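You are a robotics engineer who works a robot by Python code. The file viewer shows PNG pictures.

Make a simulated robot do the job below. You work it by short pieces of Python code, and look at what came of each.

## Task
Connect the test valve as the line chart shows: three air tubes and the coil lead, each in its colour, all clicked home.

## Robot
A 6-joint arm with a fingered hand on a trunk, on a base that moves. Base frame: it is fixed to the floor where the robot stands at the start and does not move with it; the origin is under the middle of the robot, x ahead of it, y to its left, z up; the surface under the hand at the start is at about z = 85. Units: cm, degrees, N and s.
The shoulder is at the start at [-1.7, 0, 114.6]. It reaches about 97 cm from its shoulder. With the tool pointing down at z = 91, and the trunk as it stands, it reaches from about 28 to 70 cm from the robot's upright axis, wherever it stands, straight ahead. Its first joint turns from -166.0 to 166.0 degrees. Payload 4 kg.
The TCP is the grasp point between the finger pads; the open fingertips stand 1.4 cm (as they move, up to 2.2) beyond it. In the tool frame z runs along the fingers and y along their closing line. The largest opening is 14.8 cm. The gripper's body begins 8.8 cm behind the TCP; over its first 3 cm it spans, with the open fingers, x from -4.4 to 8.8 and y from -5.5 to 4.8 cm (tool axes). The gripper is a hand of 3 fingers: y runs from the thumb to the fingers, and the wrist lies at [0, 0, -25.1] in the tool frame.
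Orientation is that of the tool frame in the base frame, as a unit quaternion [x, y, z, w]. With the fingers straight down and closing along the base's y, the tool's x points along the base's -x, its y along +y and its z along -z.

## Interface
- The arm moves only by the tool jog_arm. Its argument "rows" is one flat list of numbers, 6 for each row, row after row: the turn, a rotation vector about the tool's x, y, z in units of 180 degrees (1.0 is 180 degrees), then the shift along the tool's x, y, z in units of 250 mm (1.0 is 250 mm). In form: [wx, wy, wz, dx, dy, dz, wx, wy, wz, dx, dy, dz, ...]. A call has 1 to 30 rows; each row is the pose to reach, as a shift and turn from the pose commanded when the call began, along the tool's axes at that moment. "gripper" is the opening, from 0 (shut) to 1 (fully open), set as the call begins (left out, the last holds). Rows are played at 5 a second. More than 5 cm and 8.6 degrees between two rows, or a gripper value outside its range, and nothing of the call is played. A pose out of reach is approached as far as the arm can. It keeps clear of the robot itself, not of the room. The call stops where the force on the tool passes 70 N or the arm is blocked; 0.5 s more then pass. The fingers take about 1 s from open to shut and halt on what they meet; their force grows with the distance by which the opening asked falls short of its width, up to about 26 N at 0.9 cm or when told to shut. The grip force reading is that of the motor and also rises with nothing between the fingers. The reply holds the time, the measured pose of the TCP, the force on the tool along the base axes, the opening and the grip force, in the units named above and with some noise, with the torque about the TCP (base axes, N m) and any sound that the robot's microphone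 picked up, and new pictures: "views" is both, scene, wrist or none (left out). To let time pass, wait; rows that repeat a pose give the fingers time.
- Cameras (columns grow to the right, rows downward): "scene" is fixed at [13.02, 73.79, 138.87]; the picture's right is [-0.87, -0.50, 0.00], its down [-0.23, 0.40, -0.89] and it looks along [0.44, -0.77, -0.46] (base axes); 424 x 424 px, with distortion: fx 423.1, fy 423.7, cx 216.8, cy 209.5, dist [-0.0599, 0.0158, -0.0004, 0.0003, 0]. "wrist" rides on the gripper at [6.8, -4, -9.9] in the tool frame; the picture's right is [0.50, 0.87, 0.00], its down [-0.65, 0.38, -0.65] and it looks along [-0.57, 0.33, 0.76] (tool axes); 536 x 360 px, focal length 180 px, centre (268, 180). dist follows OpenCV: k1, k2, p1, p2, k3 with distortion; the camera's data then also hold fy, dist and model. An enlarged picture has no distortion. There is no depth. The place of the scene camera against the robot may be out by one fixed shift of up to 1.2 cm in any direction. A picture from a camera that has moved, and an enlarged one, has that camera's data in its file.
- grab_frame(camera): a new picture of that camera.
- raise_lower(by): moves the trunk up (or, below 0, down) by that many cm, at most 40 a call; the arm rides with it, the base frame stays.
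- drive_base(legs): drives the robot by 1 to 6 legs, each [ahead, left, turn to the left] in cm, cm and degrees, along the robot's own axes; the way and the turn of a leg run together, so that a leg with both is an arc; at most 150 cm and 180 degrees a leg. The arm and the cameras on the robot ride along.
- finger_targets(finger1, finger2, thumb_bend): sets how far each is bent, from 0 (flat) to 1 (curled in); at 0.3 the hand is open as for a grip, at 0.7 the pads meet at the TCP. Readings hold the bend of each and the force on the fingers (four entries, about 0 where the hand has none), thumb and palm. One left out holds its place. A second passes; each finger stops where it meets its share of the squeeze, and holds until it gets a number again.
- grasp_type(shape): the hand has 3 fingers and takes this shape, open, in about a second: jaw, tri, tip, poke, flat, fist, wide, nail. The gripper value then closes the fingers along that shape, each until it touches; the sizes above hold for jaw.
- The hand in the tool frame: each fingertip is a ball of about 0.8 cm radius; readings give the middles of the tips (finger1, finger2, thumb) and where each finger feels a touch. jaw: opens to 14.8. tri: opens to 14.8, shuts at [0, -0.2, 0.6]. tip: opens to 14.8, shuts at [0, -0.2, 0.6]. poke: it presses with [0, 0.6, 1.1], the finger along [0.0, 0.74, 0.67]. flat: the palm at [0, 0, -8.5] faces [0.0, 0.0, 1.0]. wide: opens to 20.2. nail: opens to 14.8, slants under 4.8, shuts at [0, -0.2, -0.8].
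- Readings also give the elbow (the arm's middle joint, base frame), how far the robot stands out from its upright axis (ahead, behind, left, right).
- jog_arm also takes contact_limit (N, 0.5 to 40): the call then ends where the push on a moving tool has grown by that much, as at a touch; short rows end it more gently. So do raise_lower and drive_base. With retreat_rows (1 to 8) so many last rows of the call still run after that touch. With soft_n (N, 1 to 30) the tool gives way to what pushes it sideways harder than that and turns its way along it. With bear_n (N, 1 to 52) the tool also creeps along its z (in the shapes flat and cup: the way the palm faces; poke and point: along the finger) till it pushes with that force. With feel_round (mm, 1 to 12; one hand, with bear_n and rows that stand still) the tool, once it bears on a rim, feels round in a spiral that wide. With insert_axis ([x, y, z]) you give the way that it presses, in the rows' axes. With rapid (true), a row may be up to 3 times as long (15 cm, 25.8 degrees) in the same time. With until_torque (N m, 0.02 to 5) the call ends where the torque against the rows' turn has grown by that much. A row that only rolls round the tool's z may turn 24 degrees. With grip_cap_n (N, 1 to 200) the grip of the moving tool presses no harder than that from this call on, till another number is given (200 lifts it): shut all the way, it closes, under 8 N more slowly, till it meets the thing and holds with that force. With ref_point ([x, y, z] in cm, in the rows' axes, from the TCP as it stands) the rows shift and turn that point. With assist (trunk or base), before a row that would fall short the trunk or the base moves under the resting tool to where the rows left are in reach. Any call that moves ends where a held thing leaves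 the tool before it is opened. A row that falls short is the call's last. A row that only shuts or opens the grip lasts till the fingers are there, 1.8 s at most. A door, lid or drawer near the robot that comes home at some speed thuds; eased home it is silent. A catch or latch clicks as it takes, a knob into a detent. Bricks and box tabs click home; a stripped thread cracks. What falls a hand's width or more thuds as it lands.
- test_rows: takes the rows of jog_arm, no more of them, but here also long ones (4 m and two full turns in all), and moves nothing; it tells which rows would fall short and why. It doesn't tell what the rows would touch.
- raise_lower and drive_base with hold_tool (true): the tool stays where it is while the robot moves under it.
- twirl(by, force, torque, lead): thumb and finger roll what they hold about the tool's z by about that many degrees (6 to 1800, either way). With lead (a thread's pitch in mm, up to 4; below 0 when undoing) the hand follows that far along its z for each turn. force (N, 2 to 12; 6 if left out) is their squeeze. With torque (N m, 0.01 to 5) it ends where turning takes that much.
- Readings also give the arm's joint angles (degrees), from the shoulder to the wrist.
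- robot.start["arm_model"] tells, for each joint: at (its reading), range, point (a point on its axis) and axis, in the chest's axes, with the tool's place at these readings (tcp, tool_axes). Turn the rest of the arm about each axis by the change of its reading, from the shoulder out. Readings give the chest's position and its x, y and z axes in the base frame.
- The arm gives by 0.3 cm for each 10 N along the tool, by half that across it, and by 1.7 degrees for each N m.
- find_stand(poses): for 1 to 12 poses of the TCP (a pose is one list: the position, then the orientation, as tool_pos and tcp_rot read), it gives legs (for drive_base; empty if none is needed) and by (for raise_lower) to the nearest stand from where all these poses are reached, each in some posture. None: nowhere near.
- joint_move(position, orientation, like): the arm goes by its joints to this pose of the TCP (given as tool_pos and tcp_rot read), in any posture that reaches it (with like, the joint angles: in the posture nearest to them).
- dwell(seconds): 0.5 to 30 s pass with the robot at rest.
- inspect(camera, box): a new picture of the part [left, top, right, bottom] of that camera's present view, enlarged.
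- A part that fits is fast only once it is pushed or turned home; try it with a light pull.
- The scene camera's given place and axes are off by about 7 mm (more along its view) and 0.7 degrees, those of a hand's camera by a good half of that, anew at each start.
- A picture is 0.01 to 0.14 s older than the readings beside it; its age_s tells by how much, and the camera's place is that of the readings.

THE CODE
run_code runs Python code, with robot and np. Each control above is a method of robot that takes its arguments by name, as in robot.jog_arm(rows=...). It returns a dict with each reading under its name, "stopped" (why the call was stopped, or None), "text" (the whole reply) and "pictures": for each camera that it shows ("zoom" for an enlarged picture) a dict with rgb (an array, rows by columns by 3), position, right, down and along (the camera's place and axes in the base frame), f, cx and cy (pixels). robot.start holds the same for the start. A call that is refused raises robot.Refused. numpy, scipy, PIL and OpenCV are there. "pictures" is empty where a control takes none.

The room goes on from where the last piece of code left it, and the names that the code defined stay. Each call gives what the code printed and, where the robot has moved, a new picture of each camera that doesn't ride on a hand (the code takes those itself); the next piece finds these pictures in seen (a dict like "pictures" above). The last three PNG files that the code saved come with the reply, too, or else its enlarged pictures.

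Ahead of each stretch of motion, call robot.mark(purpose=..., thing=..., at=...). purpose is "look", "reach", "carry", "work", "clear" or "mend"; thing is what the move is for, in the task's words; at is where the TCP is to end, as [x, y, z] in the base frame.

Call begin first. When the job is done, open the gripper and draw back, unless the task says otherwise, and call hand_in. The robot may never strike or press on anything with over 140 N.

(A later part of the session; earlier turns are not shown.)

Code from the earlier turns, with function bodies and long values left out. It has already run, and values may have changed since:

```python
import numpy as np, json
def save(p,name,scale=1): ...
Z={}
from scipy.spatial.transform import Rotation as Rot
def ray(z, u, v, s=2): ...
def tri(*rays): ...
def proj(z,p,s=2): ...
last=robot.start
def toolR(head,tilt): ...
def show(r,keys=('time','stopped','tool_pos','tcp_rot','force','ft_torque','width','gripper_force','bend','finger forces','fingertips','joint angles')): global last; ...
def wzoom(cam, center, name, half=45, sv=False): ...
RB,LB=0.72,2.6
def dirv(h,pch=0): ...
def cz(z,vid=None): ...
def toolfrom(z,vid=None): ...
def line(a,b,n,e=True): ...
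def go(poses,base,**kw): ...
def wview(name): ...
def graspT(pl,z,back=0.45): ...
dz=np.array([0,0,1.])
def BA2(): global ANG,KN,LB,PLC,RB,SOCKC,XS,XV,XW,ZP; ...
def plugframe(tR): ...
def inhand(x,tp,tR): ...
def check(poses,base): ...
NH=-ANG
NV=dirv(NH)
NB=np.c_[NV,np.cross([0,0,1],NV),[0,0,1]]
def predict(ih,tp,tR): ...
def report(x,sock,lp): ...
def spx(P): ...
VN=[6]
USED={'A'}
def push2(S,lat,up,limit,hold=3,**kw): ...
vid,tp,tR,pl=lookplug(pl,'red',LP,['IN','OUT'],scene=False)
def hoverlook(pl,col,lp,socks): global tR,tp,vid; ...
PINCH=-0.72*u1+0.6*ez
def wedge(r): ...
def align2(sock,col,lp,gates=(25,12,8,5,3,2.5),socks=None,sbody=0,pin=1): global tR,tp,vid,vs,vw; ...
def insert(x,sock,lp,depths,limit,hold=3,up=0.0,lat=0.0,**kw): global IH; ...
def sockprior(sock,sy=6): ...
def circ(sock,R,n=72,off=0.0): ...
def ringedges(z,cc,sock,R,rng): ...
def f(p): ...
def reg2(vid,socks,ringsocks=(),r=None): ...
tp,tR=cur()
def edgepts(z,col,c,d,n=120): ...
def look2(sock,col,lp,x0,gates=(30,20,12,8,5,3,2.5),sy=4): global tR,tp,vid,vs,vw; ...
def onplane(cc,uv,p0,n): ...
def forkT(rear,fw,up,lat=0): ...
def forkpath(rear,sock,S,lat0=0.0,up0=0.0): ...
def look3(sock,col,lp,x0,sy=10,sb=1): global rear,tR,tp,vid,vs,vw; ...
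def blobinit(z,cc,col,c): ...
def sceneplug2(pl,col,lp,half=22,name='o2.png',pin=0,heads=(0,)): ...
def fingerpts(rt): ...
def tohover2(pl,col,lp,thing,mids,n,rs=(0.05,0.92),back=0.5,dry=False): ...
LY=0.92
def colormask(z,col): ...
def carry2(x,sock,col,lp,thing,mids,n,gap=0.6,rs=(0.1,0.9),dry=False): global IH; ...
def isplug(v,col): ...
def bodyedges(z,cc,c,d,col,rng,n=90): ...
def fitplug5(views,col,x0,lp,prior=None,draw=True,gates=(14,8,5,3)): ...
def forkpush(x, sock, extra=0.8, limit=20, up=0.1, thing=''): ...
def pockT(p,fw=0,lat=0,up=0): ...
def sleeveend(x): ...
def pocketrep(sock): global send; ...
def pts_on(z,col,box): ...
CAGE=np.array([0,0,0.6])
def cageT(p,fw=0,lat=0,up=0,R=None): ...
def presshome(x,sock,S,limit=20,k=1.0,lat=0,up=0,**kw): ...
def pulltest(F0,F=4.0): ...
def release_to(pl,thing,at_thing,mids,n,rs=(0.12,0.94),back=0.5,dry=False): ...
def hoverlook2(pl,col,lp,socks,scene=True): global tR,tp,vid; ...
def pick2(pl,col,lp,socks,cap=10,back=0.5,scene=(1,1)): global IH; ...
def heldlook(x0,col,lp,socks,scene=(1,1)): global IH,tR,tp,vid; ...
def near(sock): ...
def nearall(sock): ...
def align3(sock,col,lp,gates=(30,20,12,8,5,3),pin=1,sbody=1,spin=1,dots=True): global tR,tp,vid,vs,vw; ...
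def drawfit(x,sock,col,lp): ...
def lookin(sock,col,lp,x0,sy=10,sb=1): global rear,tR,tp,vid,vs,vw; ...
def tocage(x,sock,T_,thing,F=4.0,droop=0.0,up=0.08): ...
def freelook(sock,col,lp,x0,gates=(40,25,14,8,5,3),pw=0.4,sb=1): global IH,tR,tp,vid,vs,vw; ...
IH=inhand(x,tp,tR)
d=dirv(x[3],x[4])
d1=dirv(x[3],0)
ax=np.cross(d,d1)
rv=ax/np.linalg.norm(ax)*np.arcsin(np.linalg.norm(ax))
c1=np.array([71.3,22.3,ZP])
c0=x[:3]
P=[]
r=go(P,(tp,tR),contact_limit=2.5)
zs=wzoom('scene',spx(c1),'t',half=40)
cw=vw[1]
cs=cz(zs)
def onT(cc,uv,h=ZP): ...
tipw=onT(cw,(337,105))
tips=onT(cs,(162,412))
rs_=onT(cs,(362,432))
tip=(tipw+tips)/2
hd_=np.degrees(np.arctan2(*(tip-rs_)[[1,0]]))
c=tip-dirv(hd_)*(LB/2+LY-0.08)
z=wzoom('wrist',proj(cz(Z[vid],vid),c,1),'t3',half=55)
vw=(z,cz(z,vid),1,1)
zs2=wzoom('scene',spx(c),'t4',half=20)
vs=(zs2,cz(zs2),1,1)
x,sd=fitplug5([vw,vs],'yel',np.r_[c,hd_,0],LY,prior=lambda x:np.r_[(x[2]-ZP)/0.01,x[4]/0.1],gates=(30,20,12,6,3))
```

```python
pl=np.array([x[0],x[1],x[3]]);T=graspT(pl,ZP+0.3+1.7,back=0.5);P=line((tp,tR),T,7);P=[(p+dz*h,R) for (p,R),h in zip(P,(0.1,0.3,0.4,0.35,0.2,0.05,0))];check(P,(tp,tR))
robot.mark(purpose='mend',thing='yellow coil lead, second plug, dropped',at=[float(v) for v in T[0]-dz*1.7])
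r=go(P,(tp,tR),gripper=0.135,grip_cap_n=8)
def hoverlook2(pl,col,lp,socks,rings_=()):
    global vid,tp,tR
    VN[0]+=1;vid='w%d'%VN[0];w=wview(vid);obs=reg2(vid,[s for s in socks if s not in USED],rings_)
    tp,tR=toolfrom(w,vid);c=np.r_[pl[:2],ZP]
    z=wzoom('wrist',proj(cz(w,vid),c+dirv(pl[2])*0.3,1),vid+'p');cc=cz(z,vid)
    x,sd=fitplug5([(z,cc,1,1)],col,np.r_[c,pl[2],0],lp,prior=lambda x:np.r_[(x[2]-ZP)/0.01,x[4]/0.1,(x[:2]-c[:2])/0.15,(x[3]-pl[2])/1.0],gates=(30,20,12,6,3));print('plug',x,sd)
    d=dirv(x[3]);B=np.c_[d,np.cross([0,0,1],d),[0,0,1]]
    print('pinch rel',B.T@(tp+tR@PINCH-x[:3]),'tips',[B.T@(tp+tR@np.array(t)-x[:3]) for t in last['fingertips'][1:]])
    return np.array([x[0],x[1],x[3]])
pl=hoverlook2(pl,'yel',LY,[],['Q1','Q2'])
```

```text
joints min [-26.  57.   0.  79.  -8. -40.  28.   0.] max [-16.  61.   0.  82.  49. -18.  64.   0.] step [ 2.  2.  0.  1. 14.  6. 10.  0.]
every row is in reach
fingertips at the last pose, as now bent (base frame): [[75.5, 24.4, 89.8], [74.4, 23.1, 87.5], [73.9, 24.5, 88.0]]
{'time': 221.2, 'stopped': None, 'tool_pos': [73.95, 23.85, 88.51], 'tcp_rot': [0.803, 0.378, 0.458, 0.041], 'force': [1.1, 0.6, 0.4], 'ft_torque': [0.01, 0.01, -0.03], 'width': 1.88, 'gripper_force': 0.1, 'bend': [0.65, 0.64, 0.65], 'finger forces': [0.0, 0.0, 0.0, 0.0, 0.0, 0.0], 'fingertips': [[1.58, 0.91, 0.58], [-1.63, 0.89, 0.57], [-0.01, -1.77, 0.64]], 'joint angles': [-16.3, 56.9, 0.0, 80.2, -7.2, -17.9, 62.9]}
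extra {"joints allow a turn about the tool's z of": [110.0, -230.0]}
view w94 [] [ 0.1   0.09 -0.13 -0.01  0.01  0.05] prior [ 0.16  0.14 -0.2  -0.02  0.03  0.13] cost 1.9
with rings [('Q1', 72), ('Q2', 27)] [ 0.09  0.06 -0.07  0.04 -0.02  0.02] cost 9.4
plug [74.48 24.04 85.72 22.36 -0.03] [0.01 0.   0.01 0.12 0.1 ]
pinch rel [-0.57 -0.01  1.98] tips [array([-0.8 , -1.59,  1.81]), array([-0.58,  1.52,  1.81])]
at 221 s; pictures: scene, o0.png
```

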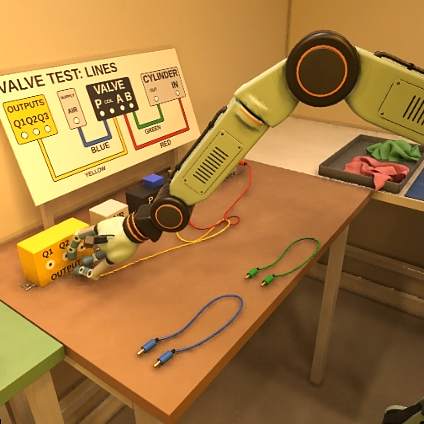

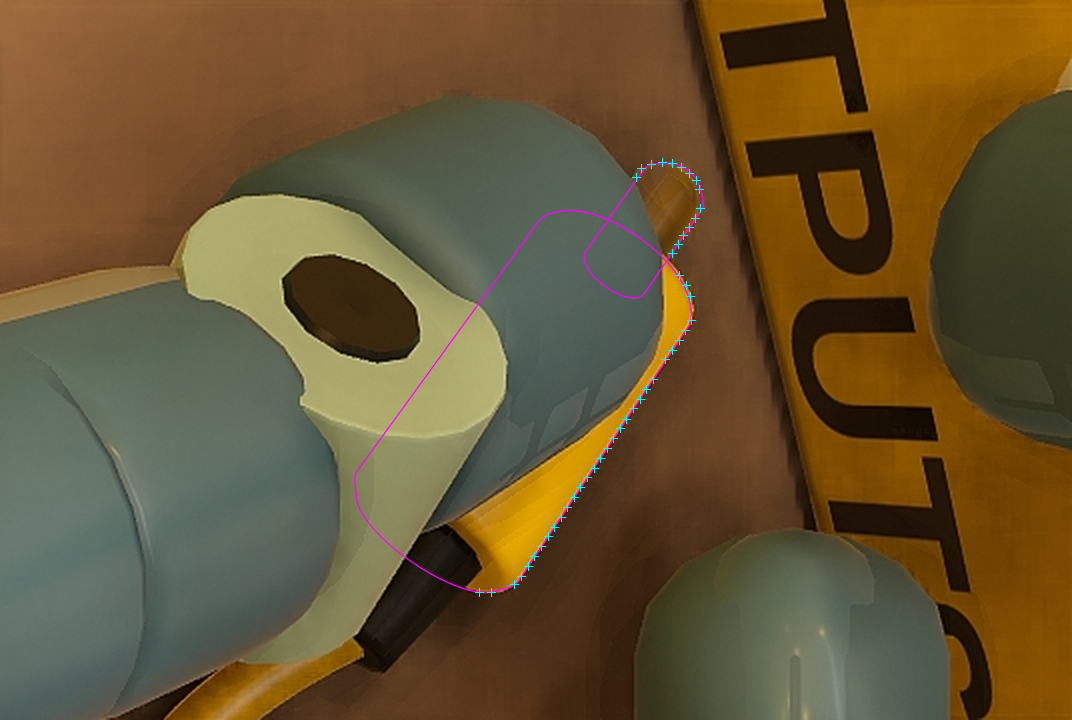

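```python
def heldlook(x0,col,lp,socks,rings_=(),scene=False):
    global vid,tp,tR,IH
    VN[0]+=1;vid='w%d'%VN[0];w=wview(vid);obs=reg2(vid,[s for s in socks if s not in USED],rings_);tp,tR=toolfrom(w,vid)
    z=wzoom('wrist',proj(cz(w,vid),x0[:3]+dirv(x0[3],x0[4])*0.5,1),vid+'p',half=50);zs=wzoom('scene',spx(x0[:3]),vid+'s',half=26)
    views=[(z,cz(z,vid),1,1)]
    if scene: views.append((zs,cz(zs),1,1))
    else: save(zs,'s.png',2)
    x,sd=fitplug5(views,col,x0,lp,prior=lambda x:np.r_[(x[:2]-x0[:2])/0.2,(x[2]-x0[2])/0.06,(x[3]-x0[3])/4,x[4]/2],gates=(30,20,12,8,5,3))
    B=plugframe(tR);d=B.T@dirv(x[3],x[4]);IH=inhand(x,tp,tR)
    print('plug',x,'sd',sd);print('in hand: centre',B.T@(x[:3]-tp),'yaw',round(np.degrees(np.arctan2(d[1],d[0])),1),'pitch',round(np.degrees(np.arcsin(d[2])),1),'tips rel',[B.T@(tp+tR@np.array(t)-x[:3]) for t in last['fingertips']])
    return x
def pick3(pl,col,lp,socks,rings_=(),back=0.45,press=0.28,scene=False):
    T=graspT(pl,ZP+0.3,back=back);h0=tp[2]-T[0][2]
    poses=[(T[0]+dz*h,T[1]) for h in [h for h in (1.5,1.0) if h<h0-0.25]+[0.55,0.25,0.03,-0.14,-press]]
    r=go(poses,(tp,tR),contact_limit=11)
    r=go([(tp,tR)],(tp,tR),gripper=0.045,grip_cap_n=8);print(wedge(r))
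    r=robot.finger_targets(finger1=0.675);show(r);print(wedge(r))
    return heldlook(np.r_[pl[:2],ZP+0.03,pl[2]+1,0],col,lp,socks,rings_,scene)
x=pick3(pl,'yel',LY,[],['Q1','Q2'],scene=True)
```

```text
{'time': 223.0, 'stopped': None, 'tool_pos': [74.19, 23.94, 86.93], 'tcp_rot': [0.794, 0.391, 0.465, 0.025], 'force': [-0.6, 0.9, 6.3], 'ft_torque': [0.02, -0.01, 0.01], 'width': 1.97, 'gripper_force': 0.0, 'bend': [0.65, 0.65, 0.64], 'finger forces': [0.1, 1.0, 0.2, 0.0, 4.3, 0.0], 'fingertips': [[1.58, 0.91, 0.58], [-1.53, 0.92, 0.65], [0.0, -1.68, 0.54]], 'joint angles': [-15.4, 59.5, 0.0, 78.5, -16.0, -19.8, 70.0]}
extra {'touch': [None, [-2.2, 0.86, 1.13], [-0.5, -1.82, 1.39]], "joints allow a turn about the tool's z of": [100.0, -240.0]}
{'time': 223.7, 'stopped': None, 'tool_pos': [74.02, 23.92, 86.71], 'tcp_rot': [0.795, 0.391, 0.464, 0.025], 'force': [0.5, 1.2, 3.0], 'ft_torque': [0.04, 0.01, 0.02], 'width': 1.14, 'gripper_force': 7.5, 'bend': [0.69, 0.66, 0.67], 'finger forces': [0.0, 3.2, 0.0, 0.0, 6.0, 0.0], 'fingertips': [[0.91, 0.54, 0.55], [-1.28, 0.82, 0.59], [-0.06, -1.22, 0.6]], 'joint angles': [-15.4, 59.5, 0.0, 78.5, -15.9, -19.7, 70.0]}
extra {'mean force': [-0.51, 0.52, 4.22], 'touch': [None, [-0.9, 0.3, 0.7], [-0.39, -1.12, 1.01]], "joints allow a turn about the tool's z of": [100.0, -240.0]}
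(23.9, 2.38)
{'time': 224.7, 'stopped': None, 'tool_pos': [74.01, 24.03, 86.68], 'tcp_rot': [0.795, 0.391, 0.463, 0.028], 'force': [-0.3, 0.6, 2.5], 'ft_torque': [0.04, 0.02, 0.0], 'width': 0.76, 'gripper_force': 7.7, 'bend': [0.67, 0.68, 0.66], 'finger forces': [0.0, 6.0, 0.0, 0.1, 9.1, 0.0], 'fingertips': [[1.24, 0.66, 0.73], [-1.01, 0.88, 0.48], [0.07, -1.38, 0.47]], 'joint angles': [-15.4, 59.6, 0.0, 78.6, -15.7, -19.7, 69.7]}
extra {'mean force': [0.37, 0.78, 2.39], 'touch': [None, [-0.75, 0.41, 0.59], [-0.37, -0.96, 0.8]]}
(17.6, 2.5)
view w95 [] [ 0.05  0.03 -0.13 -0.11  0.01 -0.03] prior [ 0.07  0.04 -0.2  -0.28  0.02 -0.06] cost 2.6
with rings [('Q1', 72), ('Q2', 39)] [ 0.05 -0.01 -0.13 -0.04 -0.02 -0.08] cost 10.4
plug [74.49 24.08 85.8  26.57 -0.3 ] sd [0.01 0.01 0.01 0.29 0.33]
in hand: centre [ 0.5  -0.09 -0.96] yaw 4.1 pitch -0.7 tips rel [array([0.9 , 0.14, 1.69]), array([-0.36, -1.17,  0.33]), array([-0.48,  1.32,  0.17])]
at 225 s; pictures: scene, o0.png, o1.png
```

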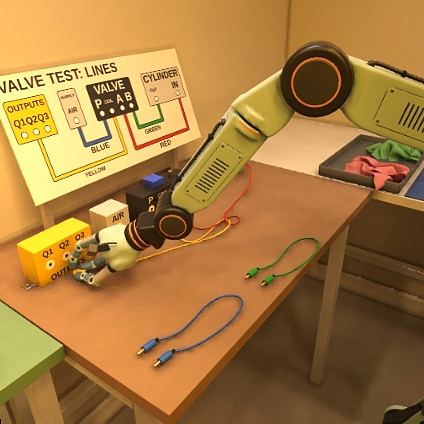

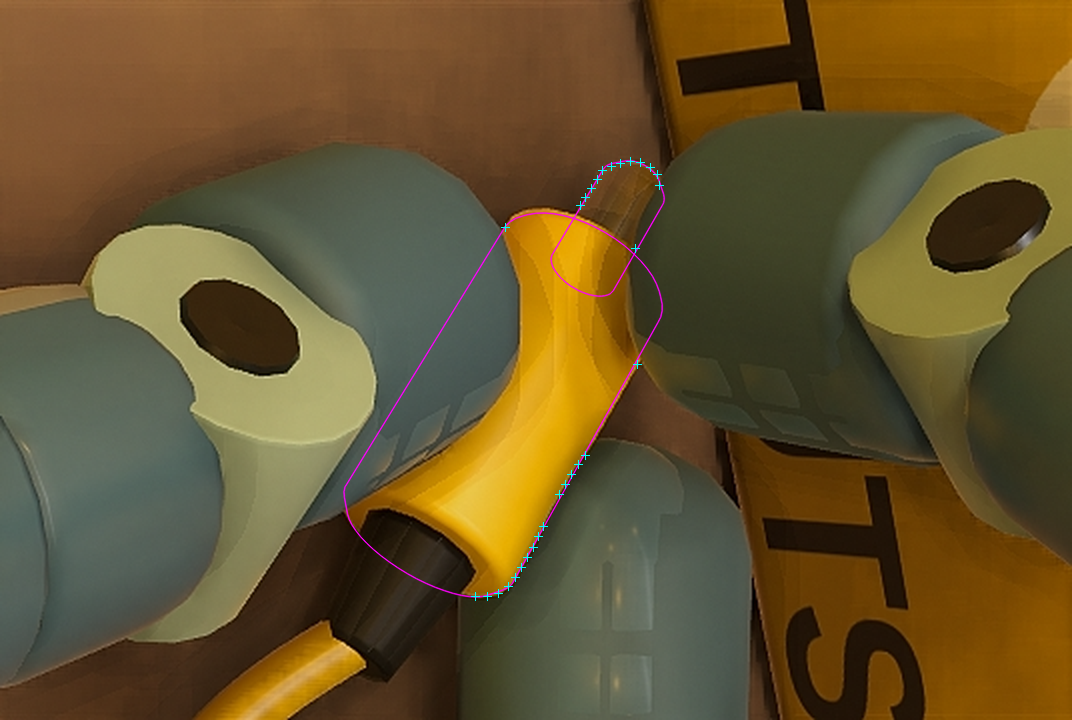

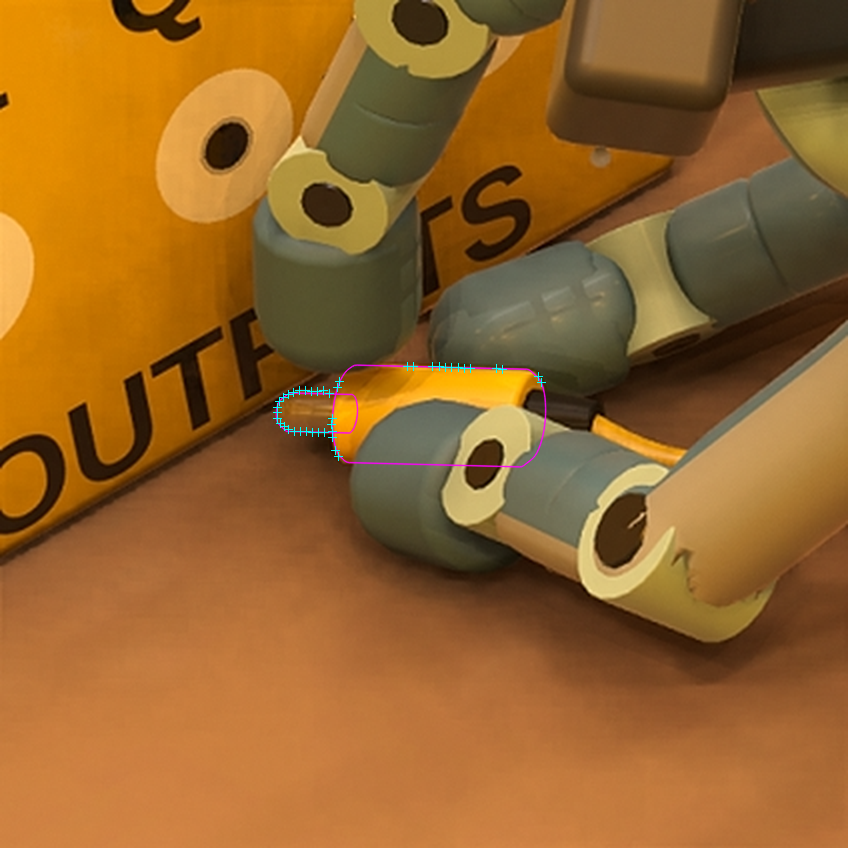

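```python
USED.discard('Q2')
r=carry2(x,'Q2','yel',LY,'yellow coil lead to Q2',[(-0.8,3.5,4.5),(-2.0,9.0,0.3)],16,gap=0.5,rs=(0.05,0.9))
x=align3('Q2','yel',LY)
zs=wzoom('scene',spx(np.array([62,8,86.])),'t',half=90);save(zs,'s.png',2)
```

```text
joints min [-28.  57.   0.  69. -15. -32.   3.   0.] max [-16.  61.   0.  80.  80. -19.  69.   0.] step [ 2.  1.  0.  3. 15.  3. 11.  0.]
every row is in reach
fingertips at the last pose, as now bent (base frame): [[75.7, 24.5, 90.8], [74.3, 23.5, 89.4], [74.6, 25.9, 89.2]]
path [[73.9, 24.3, 87.2], [73.8, 25.0, 87.9], [73.6, 26.5, 89.0], [73.4, 28.6, 90.1], [73.8, 28.2, 90.4], [74.1, 26.4, 90.3], [74.2, 25.3, 90.2], [74.3, 24.8, 90.2]] max step 1.2125471493738593
{'time': 228.3, 'stopped': None, 'tool_pos': [74.33, 24.8, 89.92], 'tcp_rot': [0.871, 0.159, 0.437, 0.16], 'force': [0.0, 0.1, 0.6], 'ft_torque': [-0.01, 0.0, 0.01], 'width': 0.78, 'gripper_force': 4.6, 'bend': [0.67, 0.69, 0.66], 'finger forces': [0.1, 5.1, 0.0, 0.1, 5.1, 0.1], 'fingertips': [[1.25, 0.59, 0.67], [-0.76, 0.96, 0.51], [0.07, -1.38, 0.47]], 'joint angles': [-26.6, 60.4, 0.0, 70.0, 79.0, -31.6, 2.7]}
extra {'touch': [None, [-0.83, 0.34, 0.63], [-0.34, -0.86, 0.6]], "joints allow a turn about the tool's z of": [170.0, -170.0]}
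wedge (24.0, 2.48)
view w96 [] [-0.02 -0.03 -0.17 -0.03  0.03  0.04] prior [-0.03 -0.05 -0.26 -0.07  0.07  0.09] cost 1.7
with rings [('Q1', 72), ('Q2', 39)] [-0.07 -0.05 -0.04  0.03 -0.02 -0.06] cost 9.2
predicted: tip rel [-0.47  0.02 -0.08] front rel [-1.39  0.02 -0.08] yaw 0.2 pitch -0.2
tip rel [-0.46  0.15 -0.04] front rel [-1.38  0.14 -0.04] yaw 0.6 pitch 0.1
[0.01 0.02 0.02 0.3  0.32]
in hand [ 0.51  0.02 -0.92] was [ 0.5  -0.09 -0.96]
at 228 s; pictures: scene, o0.png, o1.png, s.png
```

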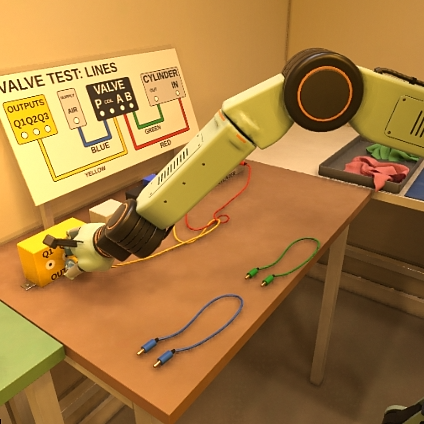

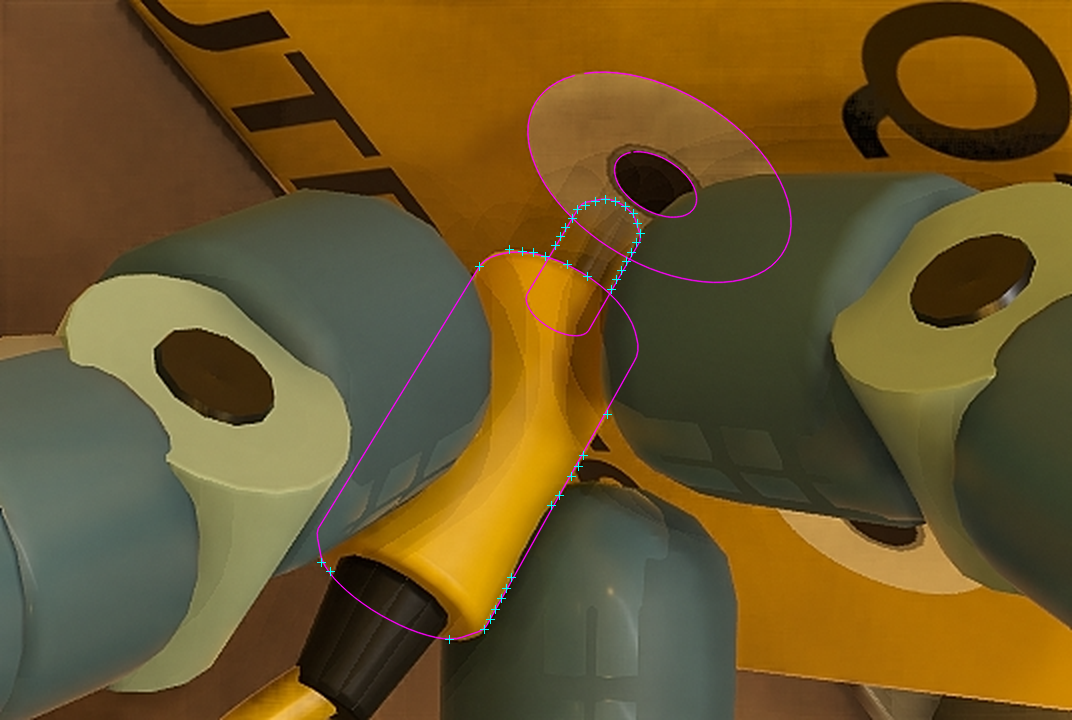

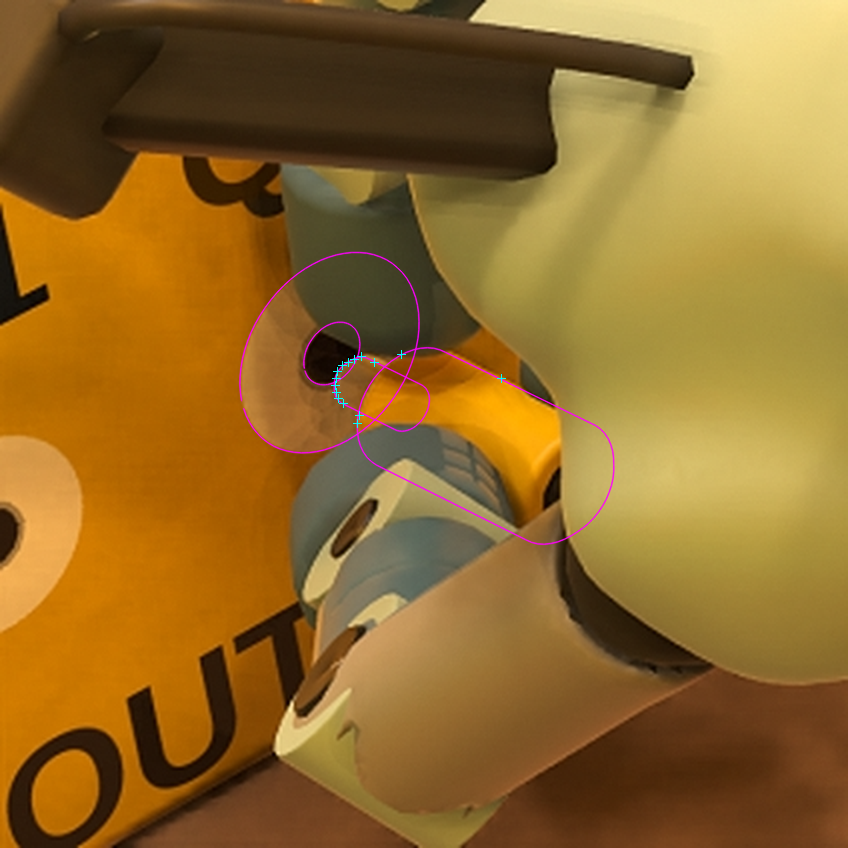

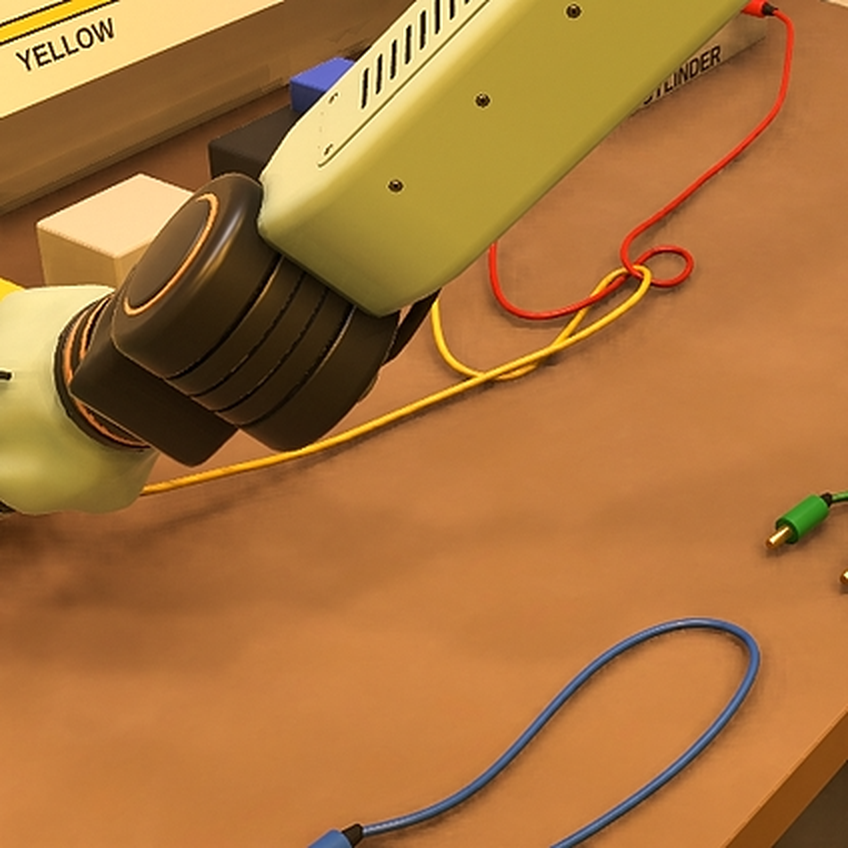

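```python
USED.add('Q2')
robot.mark(purpose='work',thing='yellow coil lead into Q2',at=[float(v) for v in tp+NV*1.4])
r=insert(x,'Q2',LY,[-0.35,-0.22,-0.1,0.02,0.13,0.23],limit=3.5,hold=1,grip_cap_n=14)
r=robot.finger_targets(finger1=0.693,finger2=0.75,thumb_bend=0.75);show(r);print(wedge(r),NB.T@np.array(r['mean force']))
x=align3('Q2','yel',LY,pin=0)
```

```text
{'time': 230.1, 'stopped': None, 'tool_pos': [74.98, 24.54, 90.08], 'tcp_rot': [0.872, 0.151, 0.436, 0.163], 'force': [-2.8, 0.1, -0.7], 'ft_torque': [0.0, 0.03, 0.04], 'width': 0.78, 'gripper_force': 5.4, 'bend': [0.67, 0.69, 0.66], 'finger forces': [0.0, 5.2, 0.1, 0.0, 5.4, 0.0], 'fingertips': [[1.25, 0.59, 0.67], [-0.78, 0.76, 0.55], [0.07, -1.38, 0.47]], 'joint angles': [-26.4, 61.2, 0.0, 68.0, 81.6, -31.8, 0.2]}
extra {'touch': [None, [-0.74, 0.28, 0.5], [-0.27, -0.94, 0.62]], "joints allow a turn about the tool's z of": [170.0, -170.0]}
force (socket axes) [-2.8  -0.19 -0.7 ] heard None wedge (15.8, 2.3)
{'time': 230.9, 'stopped': None, 'tool_pos': [74.89, 24.63, 90.02], 'tcp_rot': [0.872, 0.151, 0.436, 0.162], 'force': [-3.1, 1.3, -0.8], 'ft_torque': [-0.01, 0.04, 0.03], 'width': 0.41, 'gripper_force': 7.8, 'bend': [0.69, 0.69, 0.68], 'finger forces': [0.1, 7.0, 0.0, 0.0, 8.6, 0.0], 'fingertips': [[0.93, 0.52, 0.54], [-0.77, 0.92, 0.44], [0.02, -1.2, 0.51]], 'joint angles': [-26.4, 61.2, 0.0, 68.0, 81.5, -31.7, 0.3]}
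extra {'mean force': [-3.03, 1.37, -0.21], 'touch': [None, [-0.68, 0.28, 0.54], [-0.33, -0.8, 0.71]]}
(21.8, 2.26) [-3.15  1.05 -0.21]
view w97 [] [ 0.02 -0.   -0.15 -0.    0.01 -0.05] prior [ 0.03 -0.01 -0.24 -0.01  0.02 -0.12] cost 1.5
with rings [('Q1', 72), ('Q2', 35)] [ 0.    0.01 -0.1   0.02 -0.   -0.08] cost 6.1
predicted: tip rel [ 0.12  0.02 -0.02] front rel [-0.8   0.02 -0.02] yaw -0.1 pitch 0.1
tip rel [0.18 0.04 0.  ] front rel [-0.73 -0.   -0.04] yaw 2.4 pitch 2.6
[0.03 0.04 0.04 1.39 1.74]
in hand [ 0.58 -0.05 -1.  ] was [ 0.51  0.02 -0.92]
at 231 s; pictures: scene, o0.png, o1.png
```

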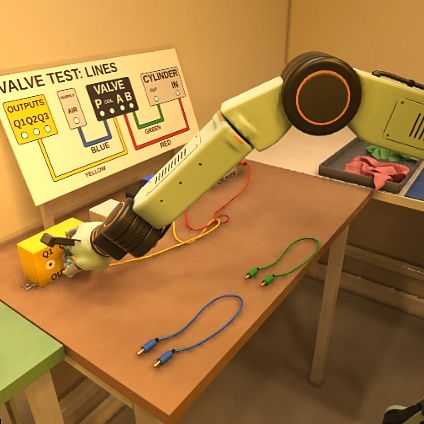

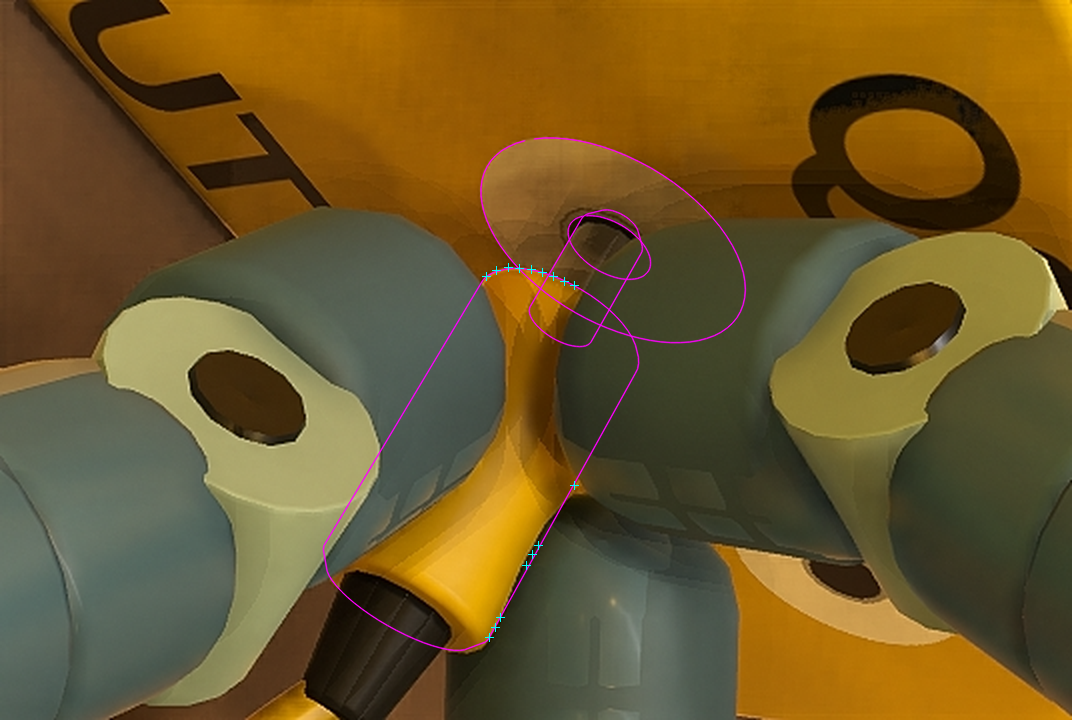

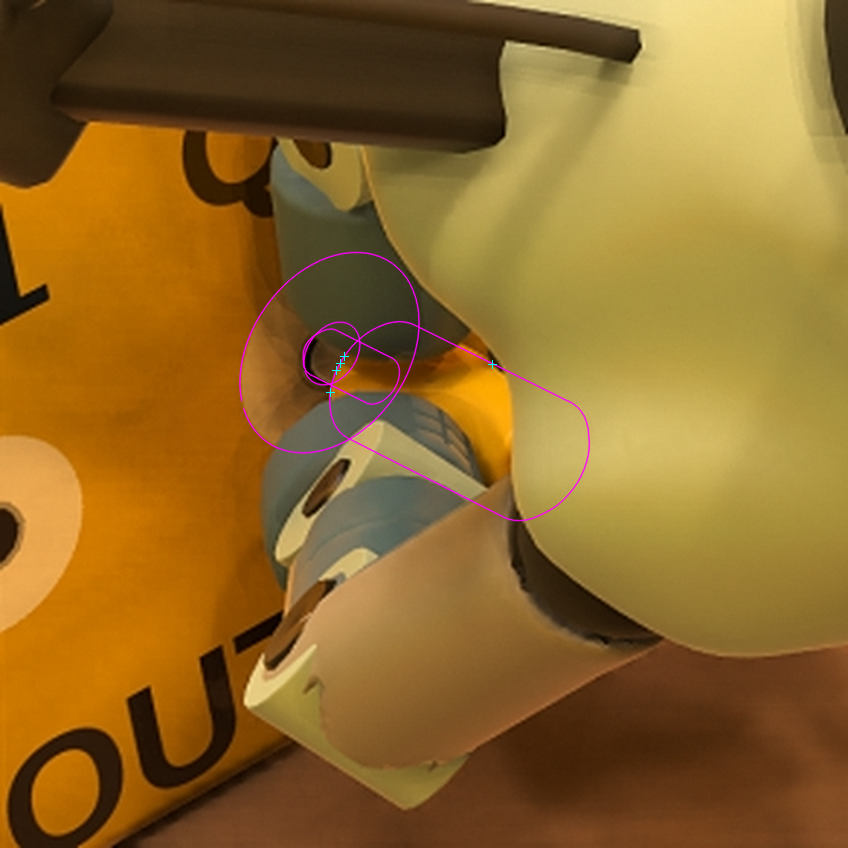

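```python
IH=inhand(x,tp,tR)
r=push2([0.06,0.14,0.22,0.3,0.38,0.46],0.12,0.0,limit=6,hold=2);print(wedge(r))
x=align3('Q2','yel',LY,pin=0)
x=lookin('Q2','yel',LY,np.r_[SOCKC['Q2']-NV*(LB/2+0.55),NH,2],sb=0)
```

```text
{'time': 232.7, 'stopped': None, 'tool_pos': [75.15, 24.88, 90.2], 'tcp_rot': [0.872, 0.151, 0.436, 0.162], 'force': [-7.9, 1.7, -0.4], 'ft_torque': [-0.03, 0.06, -0.01], 'width': 0.41, 'gripper_force': 8.6, 'bend': [0.69, 0.69, 0.68], 'finger forces': [0.0, 8.3, 0.0, 0.0, 8.0, 0.1], 'fingertips': [[0.84, 0.42, 0.52], [-0.82, 0.91, 0.42], [0.02, -1.2, 0.51]], 'joint angles': [-26.4, 61.7, 0.0, 66.7, 82.9, -31.6, -1.3]}
extra {'mean force': [-7.41, 1.29, -0.07], 'touch': [None, [-0.8, 0.31, 0.66], [-0.3, -0.73, 0.72]], "joints allow a turn about the tool's z of": [170.0, -170.0]}
force (socket axes) [-7.5   0.53 -0.07]
[]
(24.4, 2.27)
view w98 [] [ 0.02  0.1  -0.04  0.04 -0.04 -0.02] prior [ 0.04  0.16 -0.06  0.11 -0.1  -0.04] cost 1.0
with rings [('Q1', 71), ('Q2', 20)] [ 0.03  0.07 -0.02  0.08 -0.05 -0.04] cost 4.6
predicted: tip rel [0.45 0.22 0.07] front rel [-0.46  0.18  0.03] yaw 2.4 pitch 2.5
tip rel [ 0.38  0.05 -0.02] front rel [-0.54  0.08 -0.04] yaw -1.8 pitch 1.0
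[0.03 0.04 0.05 1.77 2.16]
in hand [ 0.51 -0.07 -1.03] was [ 0.58 -0.05 -1.  ]
view w99 [] [ 0.02  0.1  -0.04  0.04 -0.04 -0.02] prior [ 0.04  0.16 -0.06  0.11 -0.1  -0.04] cost 1.0
with rings [('Q1', 71), ('Q2', 20), ('Q3', 52)] [ 0.04  0.06 -0.02  0.11 -0.03 -0.04] cost 14.7
tip rel [0.39 0.04 0.  ] front rel [-0.52  0.06 -0.04] yaw -1.8 pitch 2.5
edges 13 sd [0.03 0.04 0.05 1.59 2.05] cage rel [0.52 0.06 0.74] tips rel centre [array([0.44, 0.1 , 1.53]), array([-0.41, -1.09,  0.61]), array([-0.35,  1.16,  0.28])]
at 233 s; pictures: scene, o0.png, o1.png
```

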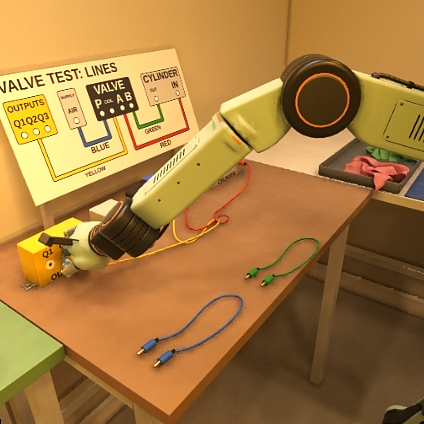

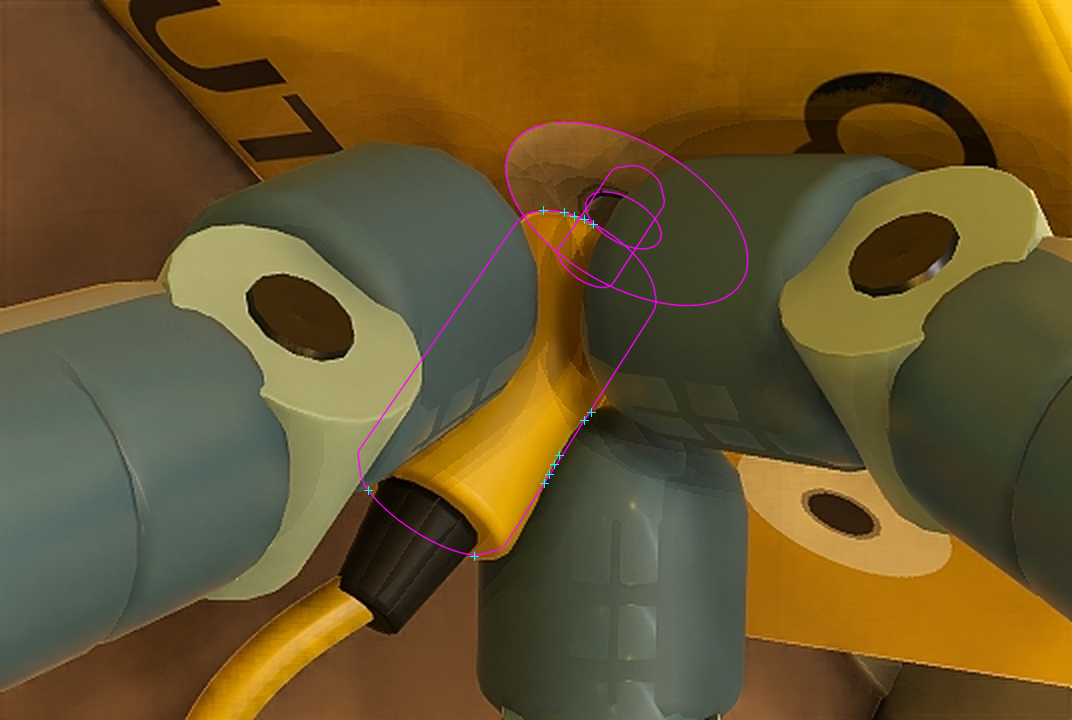

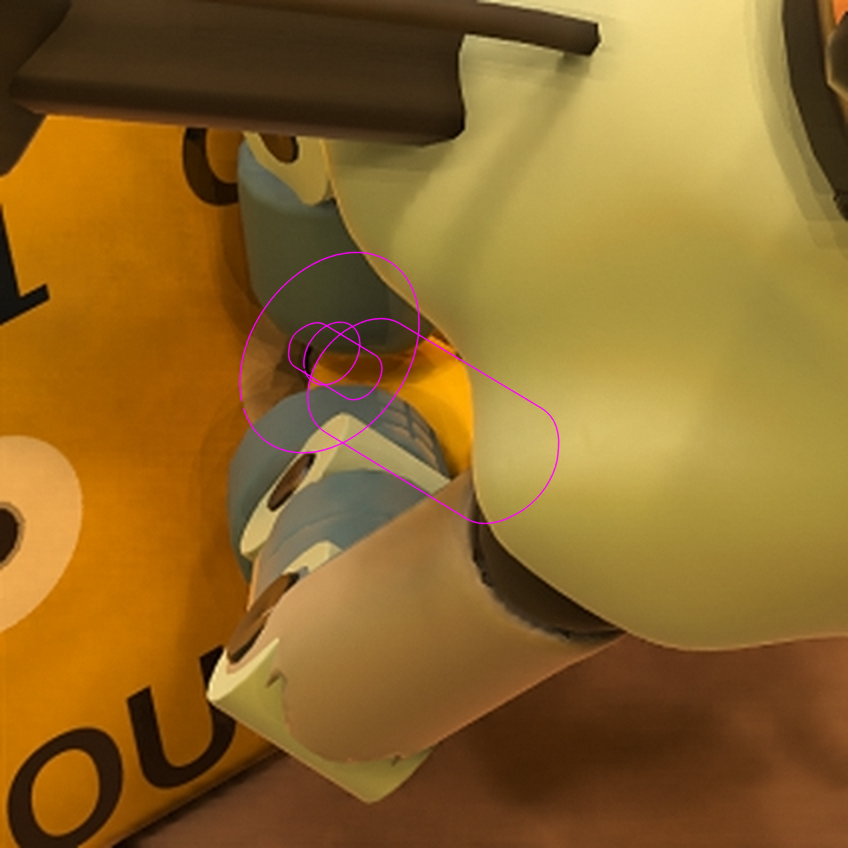

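```python
r=go([(tp-NV*0.2,tR)],(tp,tR))
r=robot.finger_targets(finger2=0.61,thumb_bend=0.61);show(r)
x=lookin('Q2','yel',LY,np.r_[SOCKC['Q2']-NV*(LB/2+0.55)-dz*0.15,NH+2,5])
```

```text
{'time': 233.2, 'stopped': None, 'tool_pos': [75.2, 24.78, 90.12], 'tcp_rot': [0.872, 0.151, 0.435, 0.163], 'force': [-3.7, 0.3, 0.3], 'ft_torque': [-0.02, 0.05, 0.02], 'width': 0.41, 'gripper_force': 8.2, 'bend': [0.69, 0.69, 0.68], 'finger forces': [0.0, 7.5, 0.0, 0.1, 8.1, 0.1], 'fingertips': [[0.84, 0.42, 0.52], [-0.76, 0.89, 0.47], [0.02, -1.2, 0.51]], 'joint angles': [-26.4, 61.6, 0.0, 67.1, 82.4, -31.7, -0.7]}
extra {'touch': [None, [-0.69, 0.31, 0.66], [-0.25, -0.83, 0.68]], "joints allow a turn about the tool's z of": [170.0, -170.0]}
{'time': 234.2, 'stopped': None, 'tool_pos': [75.25, 24.73, 90.13], 'tcp_rot': [0.872, 0.151, 0.436, 0.164], 'force': [-0.1, -0.4, 1.1], 'ft_torque': [-0.03, -0.04, 0.03], 'width': 1.57, 'gripper_force': 0.2, 'bend': [0.69, 0.62, 0.61], 'finger forces': [0.0, 0.0, 0.0, 0.0, 0.0, 0.0], 'fingertips': [[0.84, 0.42, 0.52], [-1.97, 1.29, 0.46], [-0.02, -2.47, 0.61]], 'joint angles': [-26.3, 61.7, 0.0, 66.8, 82.4, -31.7, -0.9]}
extra {'mean force': [-0.87, 0.37, 0.21]}
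view w100 [] [-0.06  0.04 -0.07 -0.04  0.02 -0.01] prior [-0.1   0.07 -0.11 -0.09  0.05 -0.04] cost 0.7
with rings [('Q1', 72), ('Q2', 27), ('Q3', 58)] [-0.1   0.02 -0.07  0.06  0.04  0.  ] cost 13.7
tip rel [ 0.29  0.01 -0.03] front rel [-0.63  0.07 -0.01] yaw -4.0 pitch -1.1
edges 67 sd [0.01 0.02 0.02 0.59 0.78] cage rel [ 0.73 -0.11  0.54] tips rel centre [array([ 0.65, -0.05,  1.36]), array([-0.71, -2.11, -0.24]), array([-0.35,  2.11, -0.5 ])]
at 234 s; pictures: scene, o0.png, o1.png
```

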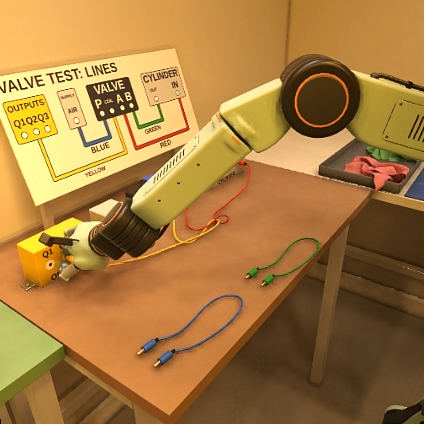

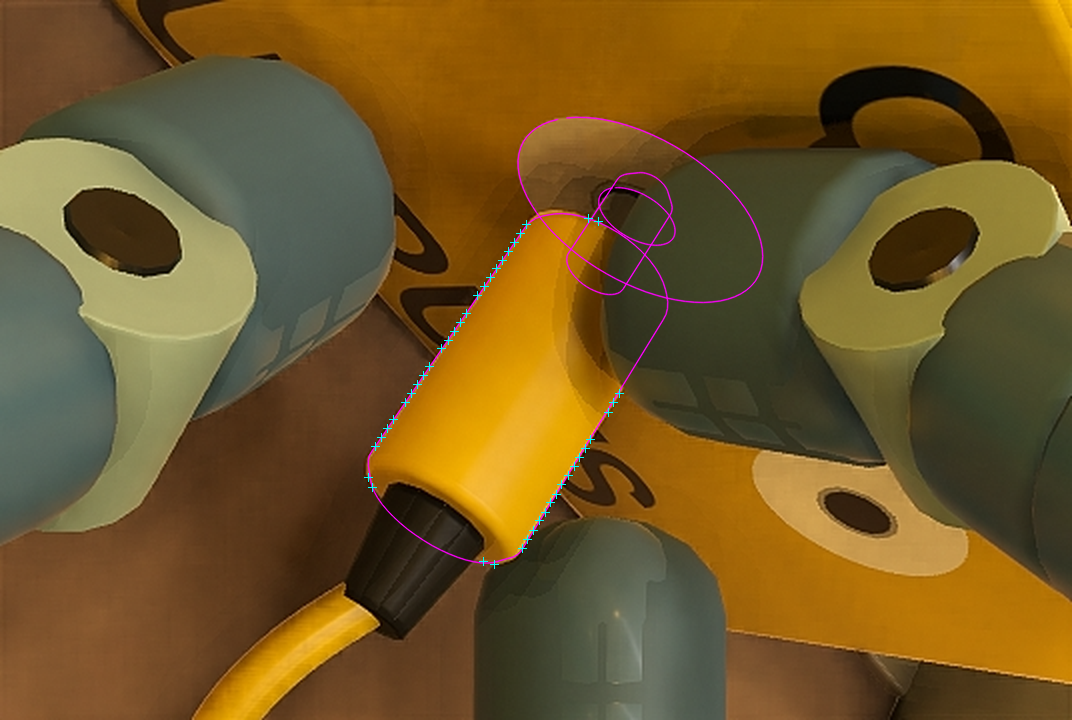

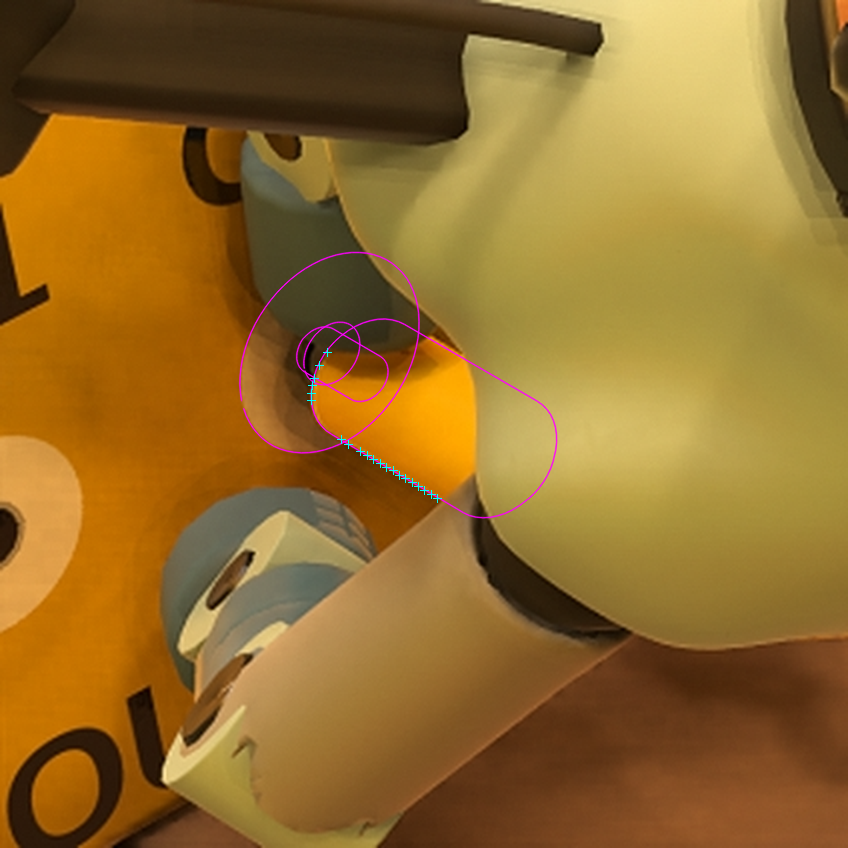

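```python
def tocage2(x,sock,T_,thing,up=0.05,grip=0.185):
    g=x[:3]-dirv(x[3],x[4])*0.55;c0=NB.T@(tp+tR@CAGE-g);R1=toolR(NH,T_);rv=Rot.from_matrix(tR.T@R1).as_rotvec();print('cage from',c0)
    W_=[((c0[0]*(1-bk),c0[1]*(1-la),c0[2]*(1-dn)+up*dn),ro) for bk,la,dn,ro in ((0.35,0.3,-0.25,0.03),(0.75,0.6,-0.35,0.12),(0.95,0.9,-0.2,0.3),(1,1,0.15,0.52),(1,1,0.55,0.75),(1,1,0.85,0.92),(1,1,1,1))]
    P=[cageT(g,*w_,R=tR@Rot.from_rotvec(rv*s).as_matrix()) for w_,s in W_];check(P,(tp,tR))
    robot.mark(purpose='reach',thing=thing,at=[float(v) for v in P[-1][0]])
    r=go(P[:2],(tp,tR))
    return go(P[2:],P[1],gripper=grip)
r=tocage2(x,'Q2',77,'yellow coil lead in Q2')
x=lookin('Q2','yel',LY,x)
```

```text
cage from [ 0.73 -0.11  0.54]
joints min [-27.  61.   0.  68.  42. -53.   2.   0.] max [-27.  67.   0.  75.  80. -32.  36.   0.] step [0. 2. 0. 2. 9. 5. 9. 0.]
every row is in reach
fingertips at the last pose, as now bent (base frame): [[75.3, 24.7, 90.2], [74.5, 22.7, 88.2], [75.0, 26.9, 88.0]]
{'time': 235.0, 'stopped': None, 'tool_pos': [74.78, 24.82, 90.24], 'tcp_rot': [0.862, 0.152, 0.454, 0.167], 'force': [-0.4, 0.6, -0.5], 'ft_torque': [-0.01, -0.01, -0.02], 'width': 1.58, 'gripper_force': 0.0, 'bend': [0.69, 0.61, 0.61], 'finger forces': [0.0, 0.0, 0.0, 0.0, 0.0, 0.1], 'fingertips': [[0.84, 0.42, 0.52], [-2.09, 1.27, 0.67], [-0.02, -2.47, 0.61]], 'joint angles': [-26.8, 61.2, 0.0, 69.9, 74.7, -33.4, 7.0]}
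extra {"joints allow a turn about the tool's z of": [160.0, -180.0]}
{'time': 236.3, 'stopped': None, 'tool_pos': [74.53, 24.82, 89.37], 'tcp_rot': [0.766, 0.166, 0.591, 0.189], 'force': [0.3, 0.1, 0.0], 'ft_torque': [-0.01, 0.0, 0.0], 'width': 2.74, 'gripper_force': 0.1, 'bend': [0.63, 0.62, 0.63], 'finger forces': [0.1, 0.1, 0.1, 0.0, 0.0, 0.1], 'fingertips': [[1.82, 1.17, 0.57], [-1.83, 1.13, 0.58], [0.01, -2.15, 0.61]], 'joint angles': [-26.8, 67.1, 0.0, 74.8, 42.2, -52.1, 36.0]}
extra {"joints allow a turn about the tool's z of": [130.0, -200.0]}
view w101 [] [ 0.    0.07 -0.1   0.    0.02  0.02] prior [ 0.    0.11 -0.17  0.    0.04  0.05] cost 0.8
with rings [('Q1', 72), ('Q2', 41), ('Q3', 72)] [-0.04  0.14 -0.08  0.05 -0.05 -0.  ] cost 15.4
tip rel [0.4  0.09 0.08] front rel [-0.52  0.05 -0.02] yaw 2.6 pitch 6.6
edges 76 sd [0.01 0.01 0.01 0.33 0.33] cage rel [-0.06  0.25  0.29] tips rel centre [array([-0.14,  0.12,  2.33]), array([-0.85, -1.67, -0.77]), array([-0.85,  2.1 , -0.81])]
at 238 s; pictures: scene, o0.png, o1.png
```

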